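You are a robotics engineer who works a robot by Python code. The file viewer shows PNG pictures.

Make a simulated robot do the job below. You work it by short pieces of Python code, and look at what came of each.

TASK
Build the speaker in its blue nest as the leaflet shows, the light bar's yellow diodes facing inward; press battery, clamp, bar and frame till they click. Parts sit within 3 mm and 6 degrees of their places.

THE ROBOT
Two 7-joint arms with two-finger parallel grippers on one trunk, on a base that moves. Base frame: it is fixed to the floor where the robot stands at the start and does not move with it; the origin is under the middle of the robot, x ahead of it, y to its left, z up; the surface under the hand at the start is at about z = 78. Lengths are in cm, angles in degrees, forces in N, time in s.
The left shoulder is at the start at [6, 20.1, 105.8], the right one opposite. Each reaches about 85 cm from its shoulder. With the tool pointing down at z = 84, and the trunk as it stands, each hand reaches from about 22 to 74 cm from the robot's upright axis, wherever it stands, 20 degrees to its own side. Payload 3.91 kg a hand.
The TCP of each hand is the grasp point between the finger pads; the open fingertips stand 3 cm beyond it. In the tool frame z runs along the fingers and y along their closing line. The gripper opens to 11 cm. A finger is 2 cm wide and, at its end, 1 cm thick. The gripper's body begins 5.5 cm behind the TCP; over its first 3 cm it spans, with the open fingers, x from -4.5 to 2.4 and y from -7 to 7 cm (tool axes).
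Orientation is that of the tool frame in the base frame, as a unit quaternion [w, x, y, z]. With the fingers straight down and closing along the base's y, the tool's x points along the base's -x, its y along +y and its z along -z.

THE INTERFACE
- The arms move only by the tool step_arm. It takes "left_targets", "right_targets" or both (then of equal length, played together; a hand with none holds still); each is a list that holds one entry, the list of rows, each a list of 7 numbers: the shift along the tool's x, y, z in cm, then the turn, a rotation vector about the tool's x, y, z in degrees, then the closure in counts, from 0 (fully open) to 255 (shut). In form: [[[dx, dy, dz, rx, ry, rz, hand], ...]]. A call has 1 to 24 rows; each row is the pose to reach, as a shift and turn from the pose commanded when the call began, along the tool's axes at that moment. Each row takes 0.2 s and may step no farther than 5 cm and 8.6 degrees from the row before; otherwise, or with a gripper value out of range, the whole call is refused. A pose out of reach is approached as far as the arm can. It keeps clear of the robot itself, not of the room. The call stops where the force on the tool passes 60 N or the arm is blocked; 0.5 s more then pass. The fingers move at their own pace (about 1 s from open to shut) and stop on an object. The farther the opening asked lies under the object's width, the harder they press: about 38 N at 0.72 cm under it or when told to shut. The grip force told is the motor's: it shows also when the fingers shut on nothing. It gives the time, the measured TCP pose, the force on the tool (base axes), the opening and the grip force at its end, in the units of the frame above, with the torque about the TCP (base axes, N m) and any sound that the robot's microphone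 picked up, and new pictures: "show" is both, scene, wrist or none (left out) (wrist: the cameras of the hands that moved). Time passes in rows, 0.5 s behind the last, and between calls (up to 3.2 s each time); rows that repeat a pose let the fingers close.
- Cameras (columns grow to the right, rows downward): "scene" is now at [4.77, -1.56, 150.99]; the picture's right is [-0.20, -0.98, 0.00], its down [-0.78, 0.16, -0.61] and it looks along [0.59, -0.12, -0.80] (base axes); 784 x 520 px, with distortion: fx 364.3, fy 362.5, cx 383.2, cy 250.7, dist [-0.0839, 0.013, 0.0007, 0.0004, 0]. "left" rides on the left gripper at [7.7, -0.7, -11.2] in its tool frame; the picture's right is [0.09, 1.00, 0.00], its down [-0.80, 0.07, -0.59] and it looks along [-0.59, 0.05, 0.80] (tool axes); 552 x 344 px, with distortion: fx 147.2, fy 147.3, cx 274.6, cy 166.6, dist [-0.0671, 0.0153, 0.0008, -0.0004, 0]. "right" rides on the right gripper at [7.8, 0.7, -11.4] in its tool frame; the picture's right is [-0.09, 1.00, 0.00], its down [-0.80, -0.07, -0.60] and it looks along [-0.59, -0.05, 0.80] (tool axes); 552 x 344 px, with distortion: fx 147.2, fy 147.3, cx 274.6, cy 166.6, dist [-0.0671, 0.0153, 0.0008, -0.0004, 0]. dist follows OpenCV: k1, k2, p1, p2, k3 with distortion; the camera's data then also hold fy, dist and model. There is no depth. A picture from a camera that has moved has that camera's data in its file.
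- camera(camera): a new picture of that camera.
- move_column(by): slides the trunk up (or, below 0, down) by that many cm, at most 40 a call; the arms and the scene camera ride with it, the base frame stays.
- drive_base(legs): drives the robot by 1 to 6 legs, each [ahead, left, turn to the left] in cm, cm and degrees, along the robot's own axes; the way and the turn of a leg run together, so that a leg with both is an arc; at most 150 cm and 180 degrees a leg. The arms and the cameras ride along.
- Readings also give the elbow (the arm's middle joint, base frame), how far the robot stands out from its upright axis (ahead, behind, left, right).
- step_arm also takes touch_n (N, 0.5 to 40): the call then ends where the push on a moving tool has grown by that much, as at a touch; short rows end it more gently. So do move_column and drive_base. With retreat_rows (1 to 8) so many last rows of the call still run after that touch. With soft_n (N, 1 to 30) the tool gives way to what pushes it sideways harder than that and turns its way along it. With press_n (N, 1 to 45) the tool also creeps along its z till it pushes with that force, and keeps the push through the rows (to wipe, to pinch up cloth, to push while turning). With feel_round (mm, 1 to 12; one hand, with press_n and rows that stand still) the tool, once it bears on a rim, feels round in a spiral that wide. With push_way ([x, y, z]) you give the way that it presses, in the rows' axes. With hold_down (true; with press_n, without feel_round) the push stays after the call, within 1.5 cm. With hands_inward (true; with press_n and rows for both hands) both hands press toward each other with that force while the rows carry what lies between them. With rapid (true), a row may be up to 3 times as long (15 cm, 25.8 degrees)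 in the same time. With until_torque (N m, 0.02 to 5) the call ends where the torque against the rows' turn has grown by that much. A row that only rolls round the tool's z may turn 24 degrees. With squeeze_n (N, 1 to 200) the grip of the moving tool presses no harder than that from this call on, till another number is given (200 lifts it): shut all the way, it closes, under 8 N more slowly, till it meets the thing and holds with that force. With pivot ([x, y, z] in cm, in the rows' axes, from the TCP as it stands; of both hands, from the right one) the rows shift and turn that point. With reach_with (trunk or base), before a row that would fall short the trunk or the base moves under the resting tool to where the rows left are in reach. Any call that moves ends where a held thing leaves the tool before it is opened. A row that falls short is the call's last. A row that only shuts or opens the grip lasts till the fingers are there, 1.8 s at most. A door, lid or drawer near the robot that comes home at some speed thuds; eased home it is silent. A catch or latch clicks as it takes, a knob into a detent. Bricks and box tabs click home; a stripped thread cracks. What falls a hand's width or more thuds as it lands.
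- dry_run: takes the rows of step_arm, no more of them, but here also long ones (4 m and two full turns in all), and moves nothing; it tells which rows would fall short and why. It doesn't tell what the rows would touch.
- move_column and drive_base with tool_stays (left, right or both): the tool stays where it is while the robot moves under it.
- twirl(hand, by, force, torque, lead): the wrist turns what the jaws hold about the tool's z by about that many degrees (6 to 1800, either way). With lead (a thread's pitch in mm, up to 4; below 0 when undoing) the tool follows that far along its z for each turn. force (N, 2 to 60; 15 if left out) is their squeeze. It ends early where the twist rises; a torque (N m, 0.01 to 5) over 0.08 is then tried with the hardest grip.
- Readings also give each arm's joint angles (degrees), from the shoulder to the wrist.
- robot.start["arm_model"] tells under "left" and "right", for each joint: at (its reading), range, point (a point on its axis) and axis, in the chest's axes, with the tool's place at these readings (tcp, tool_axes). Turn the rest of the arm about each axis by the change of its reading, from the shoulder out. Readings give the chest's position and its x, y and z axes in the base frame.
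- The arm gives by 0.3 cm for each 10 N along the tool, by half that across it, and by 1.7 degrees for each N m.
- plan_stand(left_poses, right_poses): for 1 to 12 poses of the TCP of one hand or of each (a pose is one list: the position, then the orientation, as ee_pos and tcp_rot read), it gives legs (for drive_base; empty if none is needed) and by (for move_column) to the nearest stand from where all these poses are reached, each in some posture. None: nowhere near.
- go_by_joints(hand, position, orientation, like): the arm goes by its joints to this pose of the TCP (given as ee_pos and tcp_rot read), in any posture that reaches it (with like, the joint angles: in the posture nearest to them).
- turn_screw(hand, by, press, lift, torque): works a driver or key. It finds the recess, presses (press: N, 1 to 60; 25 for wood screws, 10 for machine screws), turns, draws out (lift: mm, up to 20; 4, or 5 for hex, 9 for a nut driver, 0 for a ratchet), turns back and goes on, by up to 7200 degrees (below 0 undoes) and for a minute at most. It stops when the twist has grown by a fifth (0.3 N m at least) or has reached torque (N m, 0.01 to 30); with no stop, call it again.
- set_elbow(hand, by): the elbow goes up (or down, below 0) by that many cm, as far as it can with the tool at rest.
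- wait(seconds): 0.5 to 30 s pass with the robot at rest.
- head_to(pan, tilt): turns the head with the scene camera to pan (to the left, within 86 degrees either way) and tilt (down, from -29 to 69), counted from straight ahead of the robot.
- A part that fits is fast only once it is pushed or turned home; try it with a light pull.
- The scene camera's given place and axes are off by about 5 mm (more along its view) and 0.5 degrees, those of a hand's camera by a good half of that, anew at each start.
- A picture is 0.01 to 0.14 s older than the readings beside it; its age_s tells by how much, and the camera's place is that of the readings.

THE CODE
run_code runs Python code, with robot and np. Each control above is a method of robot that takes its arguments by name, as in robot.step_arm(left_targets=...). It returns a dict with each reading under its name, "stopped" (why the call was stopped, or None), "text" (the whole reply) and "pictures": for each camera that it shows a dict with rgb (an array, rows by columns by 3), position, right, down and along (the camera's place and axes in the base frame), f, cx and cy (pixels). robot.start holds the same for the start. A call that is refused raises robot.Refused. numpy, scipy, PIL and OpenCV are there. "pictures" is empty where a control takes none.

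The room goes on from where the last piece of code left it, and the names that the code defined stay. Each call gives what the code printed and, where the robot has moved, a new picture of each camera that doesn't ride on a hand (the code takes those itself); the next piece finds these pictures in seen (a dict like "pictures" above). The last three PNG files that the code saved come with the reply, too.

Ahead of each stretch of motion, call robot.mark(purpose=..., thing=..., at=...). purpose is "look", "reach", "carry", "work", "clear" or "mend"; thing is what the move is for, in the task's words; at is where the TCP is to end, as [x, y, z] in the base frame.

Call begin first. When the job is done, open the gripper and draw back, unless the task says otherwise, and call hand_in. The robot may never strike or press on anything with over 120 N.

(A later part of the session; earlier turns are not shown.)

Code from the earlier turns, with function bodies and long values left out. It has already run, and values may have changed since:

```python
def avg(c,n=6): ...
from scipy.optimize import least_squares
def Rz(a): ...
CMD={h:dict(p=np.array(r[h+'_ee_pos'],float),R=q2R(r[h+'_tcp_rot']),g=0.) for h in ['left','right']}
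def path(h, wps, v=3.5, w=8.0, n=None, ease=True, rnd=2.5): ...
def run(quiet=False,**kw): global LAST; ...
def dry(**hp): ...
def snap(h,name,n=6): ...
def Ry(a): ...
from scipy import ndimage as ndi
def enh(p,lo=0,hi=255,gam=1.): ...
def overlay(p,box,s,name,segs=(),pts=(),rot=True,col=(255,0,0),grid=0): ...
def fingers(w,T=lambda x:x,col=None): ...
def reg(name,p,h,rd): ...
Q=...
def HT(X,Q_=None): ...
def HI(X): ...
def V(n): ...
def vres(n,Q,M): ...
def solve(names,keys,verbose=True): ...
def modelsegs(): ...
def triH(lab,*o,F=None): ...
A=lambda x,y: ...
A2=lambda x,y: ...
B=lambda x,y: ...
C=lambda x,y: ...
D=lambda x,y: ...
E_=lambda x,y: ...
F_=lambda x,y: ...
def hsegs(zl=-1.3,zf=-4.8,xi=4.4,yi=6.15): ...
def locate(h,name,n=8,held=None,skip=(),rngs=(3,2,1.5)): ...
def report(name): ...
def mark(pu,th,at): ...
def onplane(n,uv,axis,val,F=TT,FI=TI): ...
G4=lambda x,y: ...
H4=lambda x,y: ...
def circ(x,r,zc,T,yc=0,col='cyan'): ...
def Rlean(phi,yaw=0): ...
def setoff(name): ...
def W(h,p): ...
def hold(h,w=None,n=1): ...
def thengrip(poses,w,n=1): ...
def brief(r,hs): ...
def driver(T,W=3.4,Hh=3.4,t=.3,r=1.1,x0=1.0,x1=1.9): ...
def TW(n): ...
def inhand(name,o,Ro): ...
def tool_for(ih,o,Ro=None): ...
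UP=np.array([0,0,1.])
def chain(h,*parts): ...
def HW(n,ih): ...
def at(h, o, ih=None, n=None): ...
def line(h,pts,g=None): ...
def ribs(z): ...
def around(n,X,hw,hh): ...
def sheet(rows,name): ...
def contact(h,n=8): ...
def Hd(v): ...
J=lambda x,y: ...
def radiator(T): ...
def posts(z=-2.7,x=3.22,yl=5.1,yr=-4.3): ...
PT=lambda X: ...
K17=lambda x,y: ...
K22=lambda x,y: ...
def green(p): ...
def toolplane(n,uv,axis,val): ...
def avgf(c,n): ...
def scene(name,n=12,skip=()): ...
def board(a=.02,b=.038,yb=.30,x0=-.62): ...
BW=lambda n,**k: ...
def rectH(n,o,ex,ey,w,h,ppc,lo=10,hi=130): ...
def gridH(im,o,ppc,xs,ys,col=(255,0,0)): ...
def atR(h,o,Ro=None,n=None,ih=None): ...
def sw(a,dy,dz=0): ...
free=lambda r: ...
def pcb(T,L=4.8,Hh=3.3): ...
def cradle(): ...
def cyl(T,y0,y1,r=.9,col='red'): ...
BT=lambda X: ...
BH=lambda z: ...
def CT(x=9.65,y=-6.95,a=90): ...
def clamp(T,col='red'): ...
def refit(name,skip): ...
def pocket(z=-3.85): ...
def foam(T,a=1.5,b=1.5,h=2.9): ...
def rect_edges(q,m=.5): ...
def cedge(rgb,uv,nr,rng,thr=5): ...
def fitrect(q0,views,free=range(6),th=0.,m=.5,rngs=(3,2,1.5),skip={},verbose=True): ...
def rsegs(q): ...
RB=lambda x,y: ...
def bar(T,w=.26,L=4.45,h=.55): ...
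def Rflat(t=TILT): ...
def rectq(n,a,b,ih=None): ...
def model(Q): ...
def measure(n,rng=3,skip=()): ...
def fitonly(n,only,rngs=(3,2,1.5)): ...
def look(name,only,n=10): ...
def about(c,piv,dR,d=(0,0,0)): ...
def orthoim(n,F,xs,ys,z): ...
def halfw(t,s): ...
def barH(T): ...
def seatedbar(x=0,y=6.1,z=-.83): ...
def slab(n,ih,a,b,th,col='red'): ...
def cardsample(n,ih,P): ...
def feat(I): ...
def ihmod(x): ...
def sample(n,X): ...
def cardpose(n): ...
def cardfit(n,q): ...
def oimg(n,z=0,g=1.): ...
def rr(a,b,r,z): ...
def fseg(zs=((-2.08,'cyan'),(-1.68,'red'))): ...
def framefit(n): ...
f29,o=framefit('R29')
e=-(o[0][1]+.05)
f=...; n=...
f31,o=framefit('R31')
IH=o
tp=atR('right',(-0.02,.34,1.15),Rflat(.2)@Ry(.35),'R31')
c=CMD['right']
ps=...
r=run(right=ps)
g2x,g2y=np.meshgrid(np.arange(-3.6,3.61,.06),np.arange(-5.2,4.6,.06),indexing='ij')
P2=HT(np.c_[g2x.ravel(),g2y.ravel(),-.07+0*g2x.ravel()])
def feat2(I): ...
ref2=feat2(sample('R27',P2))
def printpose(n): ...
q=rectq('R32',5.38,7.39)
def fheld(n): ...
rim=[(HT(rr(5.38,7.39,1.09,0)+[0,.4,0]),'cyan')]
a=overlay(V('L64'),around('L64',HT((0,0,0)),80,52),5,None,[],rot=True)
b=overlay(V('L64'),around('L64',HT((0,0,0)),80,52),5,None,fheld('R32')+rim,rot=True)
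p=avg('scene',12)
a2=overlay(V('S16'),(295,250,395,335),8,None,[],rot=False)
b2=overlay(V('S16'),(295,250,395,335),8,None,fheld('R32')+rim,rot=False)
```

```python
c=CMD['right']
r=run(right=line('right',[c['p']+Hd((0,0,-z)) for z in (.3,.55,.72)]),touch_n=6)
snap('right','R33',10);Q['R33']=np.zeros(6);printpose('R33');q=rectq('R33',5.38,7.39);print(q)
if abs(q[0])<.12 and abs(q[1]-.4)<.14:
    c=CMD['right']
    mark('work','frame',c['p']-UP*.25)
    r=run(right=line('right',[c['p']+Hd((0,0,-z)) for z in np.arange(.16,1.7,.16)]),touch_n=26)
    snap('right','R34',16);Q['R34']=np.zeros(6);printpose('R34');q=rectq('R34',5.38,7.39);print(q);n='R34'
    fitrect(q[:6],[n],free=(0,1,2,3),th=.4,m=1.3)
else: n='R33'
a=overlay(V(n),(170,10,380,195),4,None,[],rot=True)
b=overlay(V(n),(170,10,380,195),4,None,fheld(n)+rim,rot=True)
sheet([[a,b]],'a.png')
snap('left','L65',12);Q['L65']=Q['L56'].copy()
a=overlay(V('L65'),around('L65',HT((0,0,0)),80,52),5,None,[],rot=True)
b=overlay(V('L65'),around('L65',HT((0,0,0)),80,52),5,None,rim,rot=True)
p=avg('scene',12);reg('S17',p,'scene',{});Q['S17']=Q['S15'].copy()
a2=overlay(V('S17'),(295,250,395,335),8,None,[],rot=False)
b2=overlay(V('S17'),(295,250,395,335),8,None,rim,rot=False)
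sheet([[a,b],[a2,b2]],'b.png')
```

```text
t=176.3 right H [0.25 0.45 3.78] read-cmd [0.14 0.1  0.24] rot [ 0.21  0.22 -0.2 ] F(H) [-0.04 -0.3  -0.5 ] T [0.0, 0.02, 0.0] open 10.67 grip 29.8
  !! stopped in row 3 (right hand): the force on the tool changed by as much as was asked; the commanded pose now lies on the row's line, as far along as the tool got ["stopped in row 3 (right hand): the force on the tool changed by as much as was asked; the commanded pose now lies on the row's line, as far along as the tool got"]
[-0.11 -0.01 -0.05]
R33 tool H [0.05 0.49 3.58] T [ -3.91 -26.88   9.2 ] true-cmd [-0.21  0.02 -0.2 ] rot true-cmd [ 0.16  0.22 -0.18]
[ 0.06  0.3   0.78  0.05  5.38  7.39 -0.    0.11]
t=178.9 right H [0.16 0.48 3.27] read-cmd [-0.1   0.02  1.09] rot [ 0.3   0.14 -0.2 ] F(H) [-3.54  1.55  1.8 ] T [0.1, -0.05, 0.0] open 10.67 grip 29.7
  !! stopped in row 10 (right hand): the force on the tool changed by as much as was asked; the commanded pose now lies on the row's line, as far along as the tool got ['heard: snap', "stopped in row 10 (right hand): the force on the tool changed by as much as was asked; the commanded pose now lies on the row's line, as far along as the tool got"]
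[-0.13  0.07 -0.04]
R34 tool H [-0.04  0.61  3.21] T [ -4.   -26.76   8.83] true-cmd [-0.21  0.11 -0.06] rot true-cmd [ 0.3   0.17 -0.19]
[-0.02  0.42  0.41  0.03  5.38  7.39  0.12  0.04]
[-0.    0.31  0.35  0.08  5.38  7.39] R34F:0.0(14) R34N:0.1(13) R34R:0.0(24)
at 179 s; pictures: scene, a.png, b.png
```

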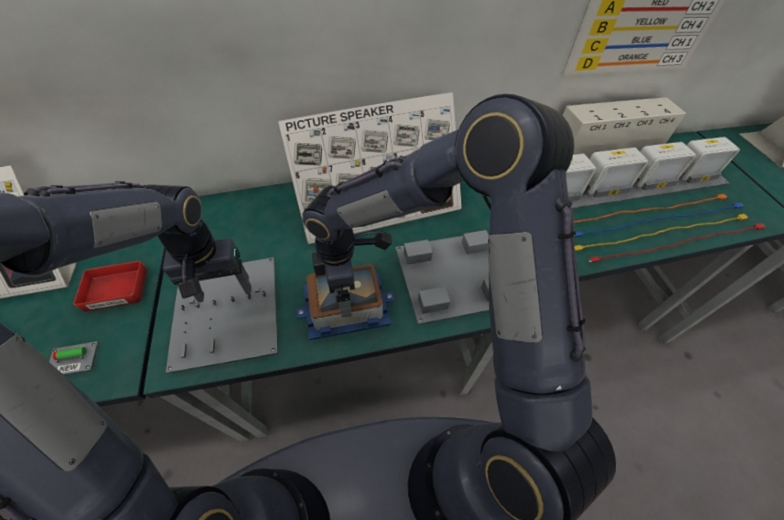

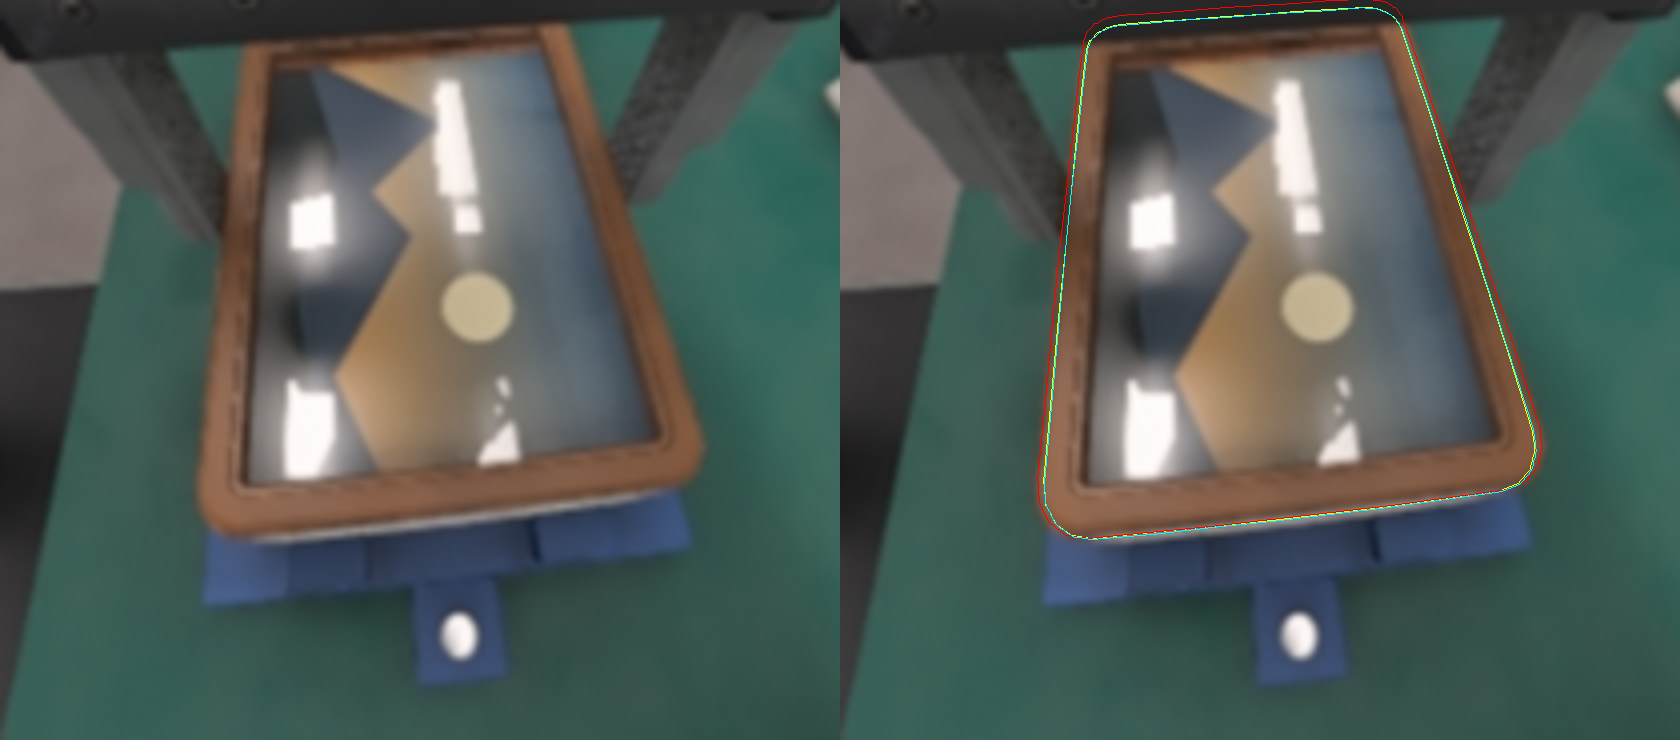

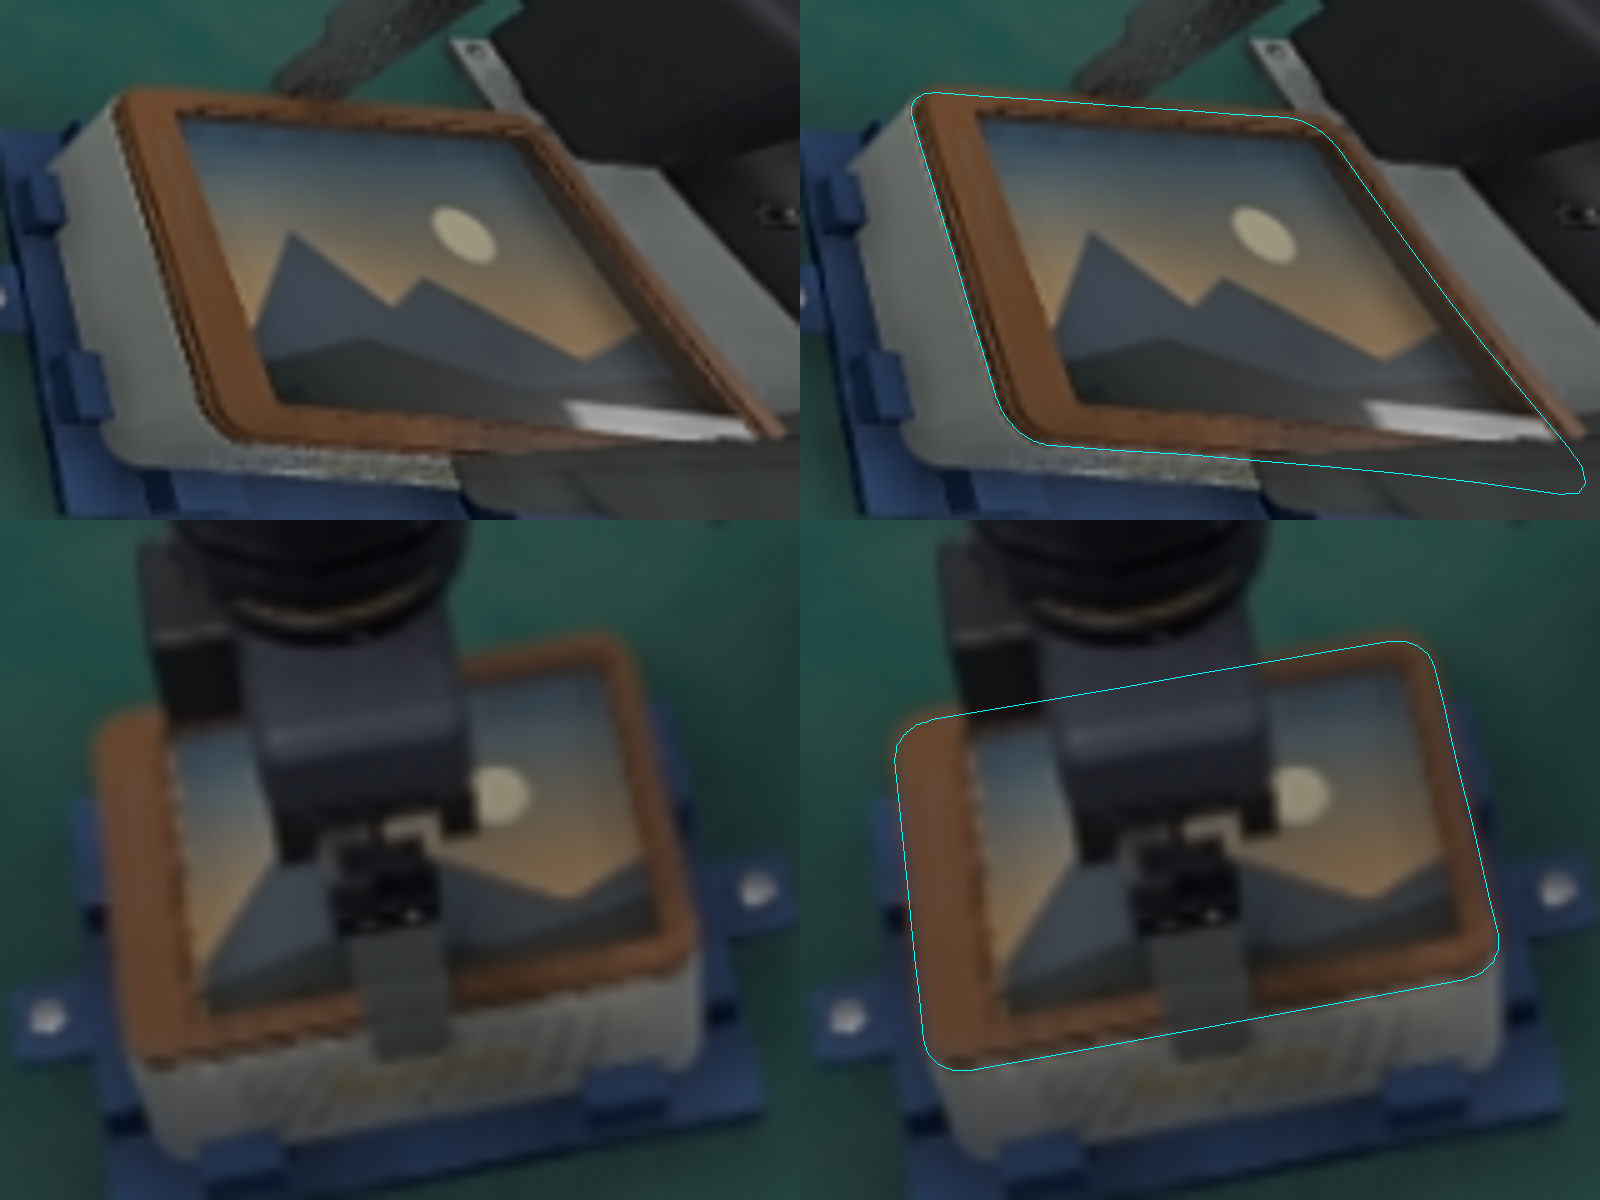

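```python
c=CMD['right']
r=run(right=line('right',[c['p']+UP*.2]*2))
snap('right','R35',12);Q['R35']=np.zeros(6);printpose('R35');print(rectq('R35',5.38,7.39))
snap('left','L66',12);Q['L66']=Q['L56'].copy()
bx=around('L65',HT((0,0,0)),80,52)
sheet([[overlay(V(n),bx,5,None,[],rot=True) for n in ('L65','L66')]],'a.png')
```

```text
t=179.3 right H [0.18 0.46 3.3 ] read-cmd [ 0.02 -0.01 -0.17] rot [ 0.37  0.23 -0.27] F(H) [-2.9   3.38 -2.7 ] T [0.15, 0.04, -0.06] open 10.67 grip 30.1
[-0.13  0.07 -0.07]
R35 tool H [-0.03  0.61  3.19] T [ -4.   -26.76   8.82] true-cmd [-0.2   0.11 -0.27] rot true-cmd [ 0.36  0.24 -0.26]
[-0.02  0.43  0.39 -0.04  5.38  7.39  0.2   0.11]
at 179 s; pictures: scene, a.png
```

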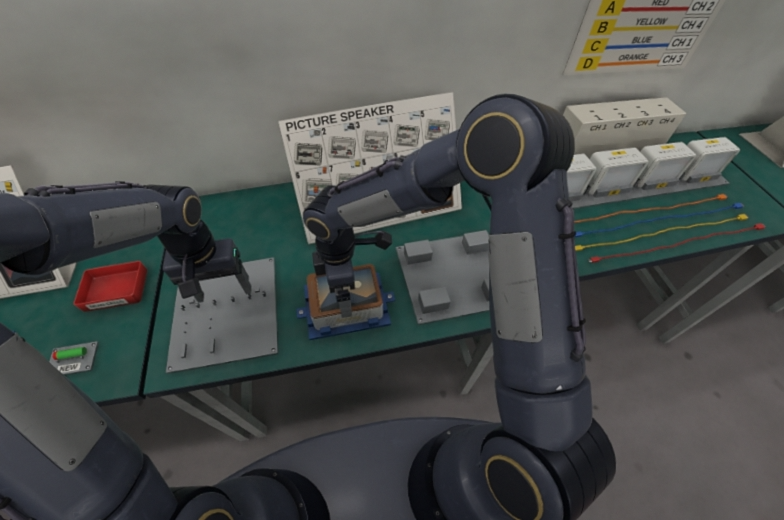

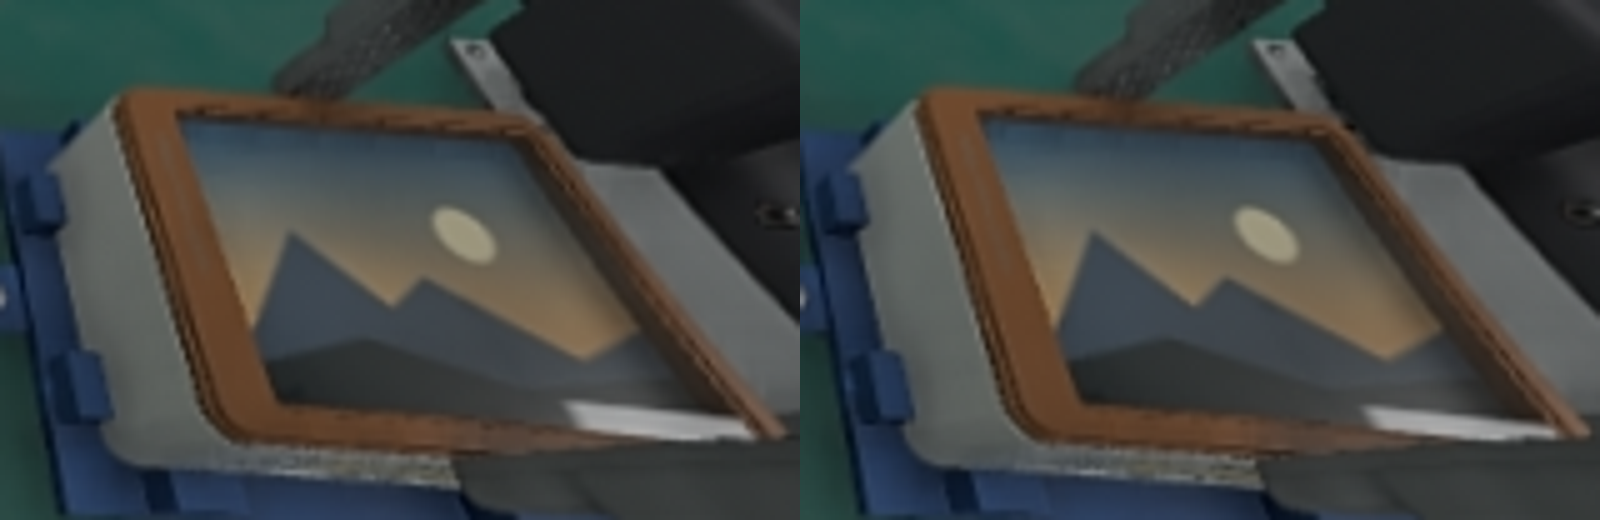

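```python
tg=HT((-3,-19,13))
mark('clear','frame',tg)
r=run(right=hold('right',11,1))
if r['right_opening']<10.88: r=run(right=hold('right',11,1))
assert r['right_opening']>10.85
c=CMD['right']
r=run(right=path('right',[(c['p']+UP*3.5,None,None),(tg,None,None)],v=3.3))
p=avg('scene',16);reg('S18',p,'scene',{});Q['S18']=Q['S15'].copy()
snap('left','L67',12);Q['L67']=Q['L56'].copy()
a=overlay(V('L67'),around('L67',HT((0,0,0)),80,52),5,None,[],rot=True)
b=overlay(V('L67'),around('L67',HT((0,0,0)),80,52),5,None,rim,rot=True)
a2=overlay(V('S18'),(295,250,395,345),8,None,[],rot=False)
b2=overlay(V('S18'),(295,250,395,345),8,None,rim,rot=False)
sheet([[a,b],[a2,b2]],'a.png')
overlay(enh(V('S18'),0,200),(265,85,480,345),4.5,'b.png',[],rot=False)
print(r['left_opening'],r['right_opening'],HI(np.array(r['left_ee_pos'])),HI(np.array(r['right_ee_pos'])))
```

```text
t=180.8 right H [0.03 0.49 3.2 ] read-cmd [-0.13  0.   -0.27] rot [ 0.3   0.14 -0.27] F(H) [ 0.27 -1.04 -0.3 ] T [0.03, 0.02, 0.02] open 11.0 grip 0.0
  !! None ['left_mean force: [0.11, -0.49, 0.06]', 'right_mean force: [-0.02, 1.54, -1.24]']
t=183.3 right H [ -2.96 -19.1   12.97] read-cmd [ 0.05 -0.09 -0.03] rot [ 0.46  0.15 -0.27] F(H) [-0.66  0.38  0.1 ] T [0.01, -0.02, -0.02] open 11.0 grip 0.1
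7.94 11.0 [-0.05 22.67  9.62] [ -2.96 -19.1   12.97]
at 183 s; pictures: scene, a.png, b.png
```

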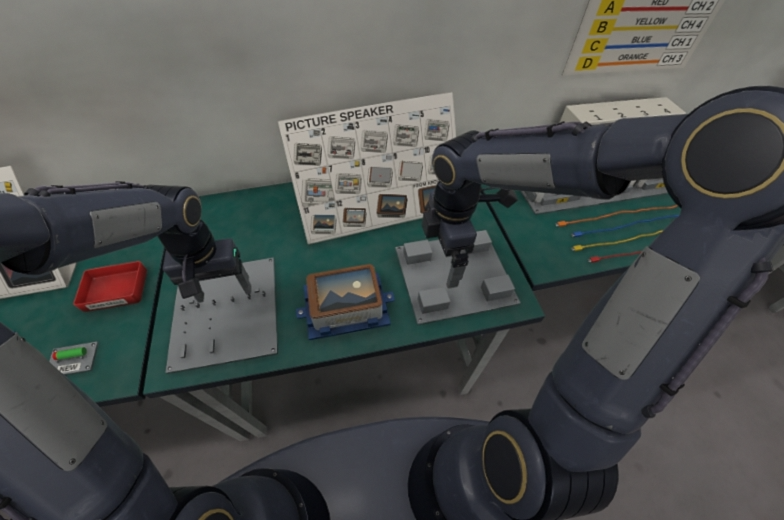

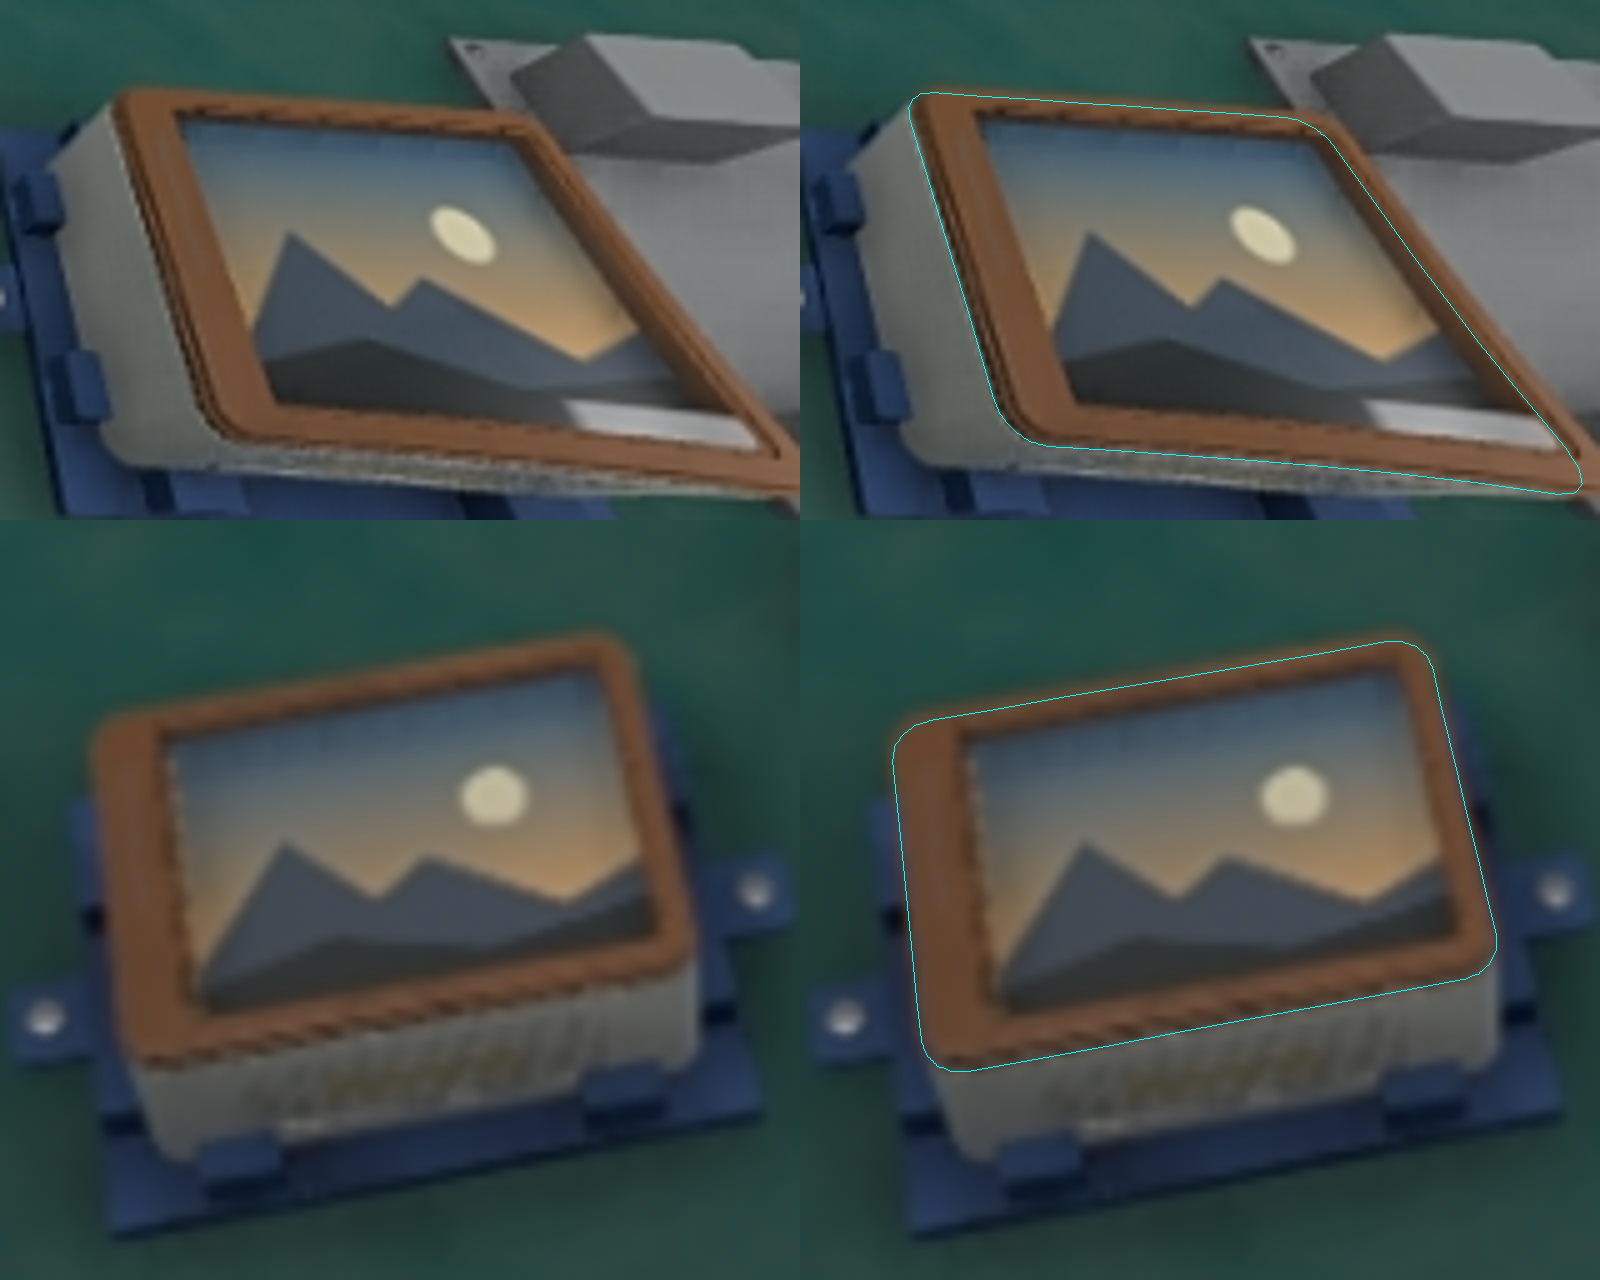

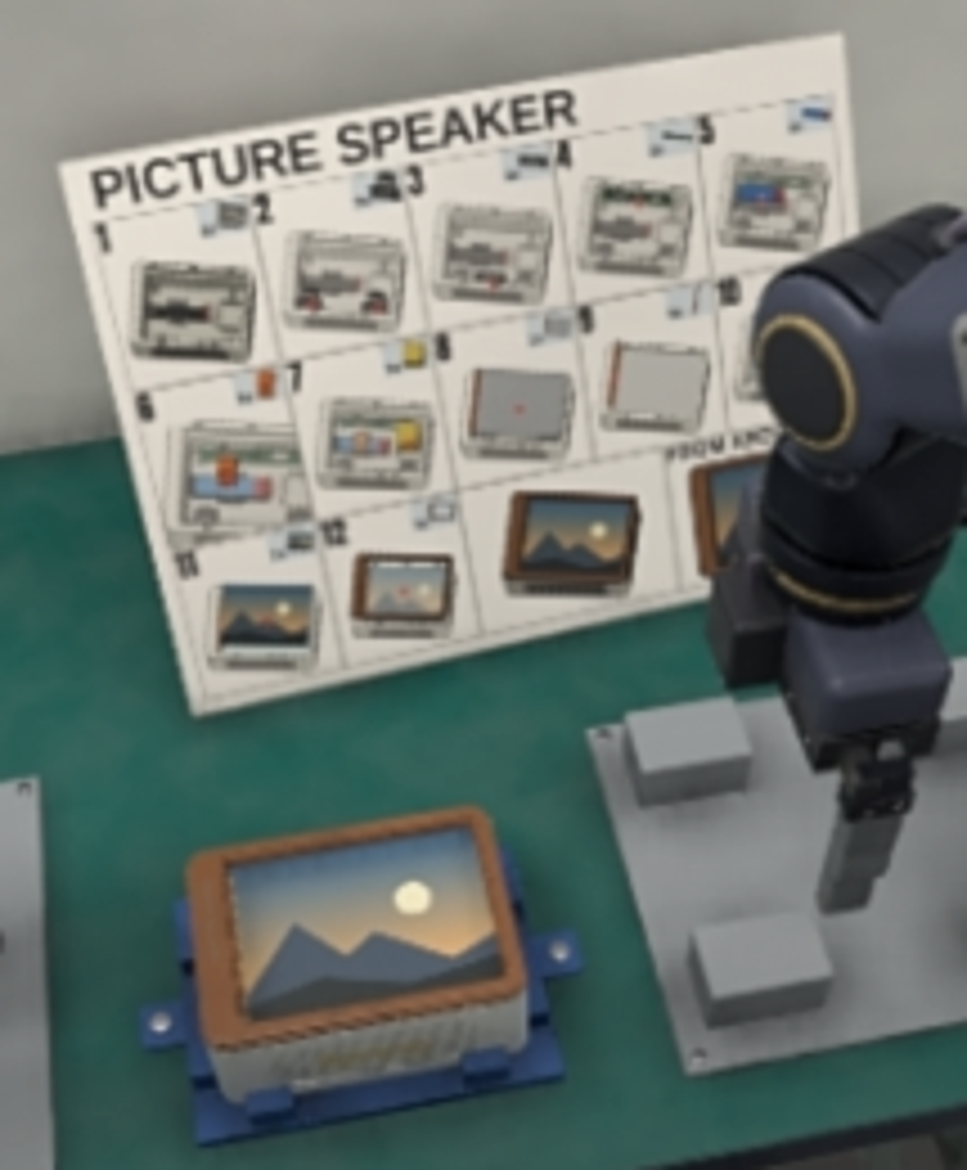

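Request:
hand_in()

```text
Handed in.
```

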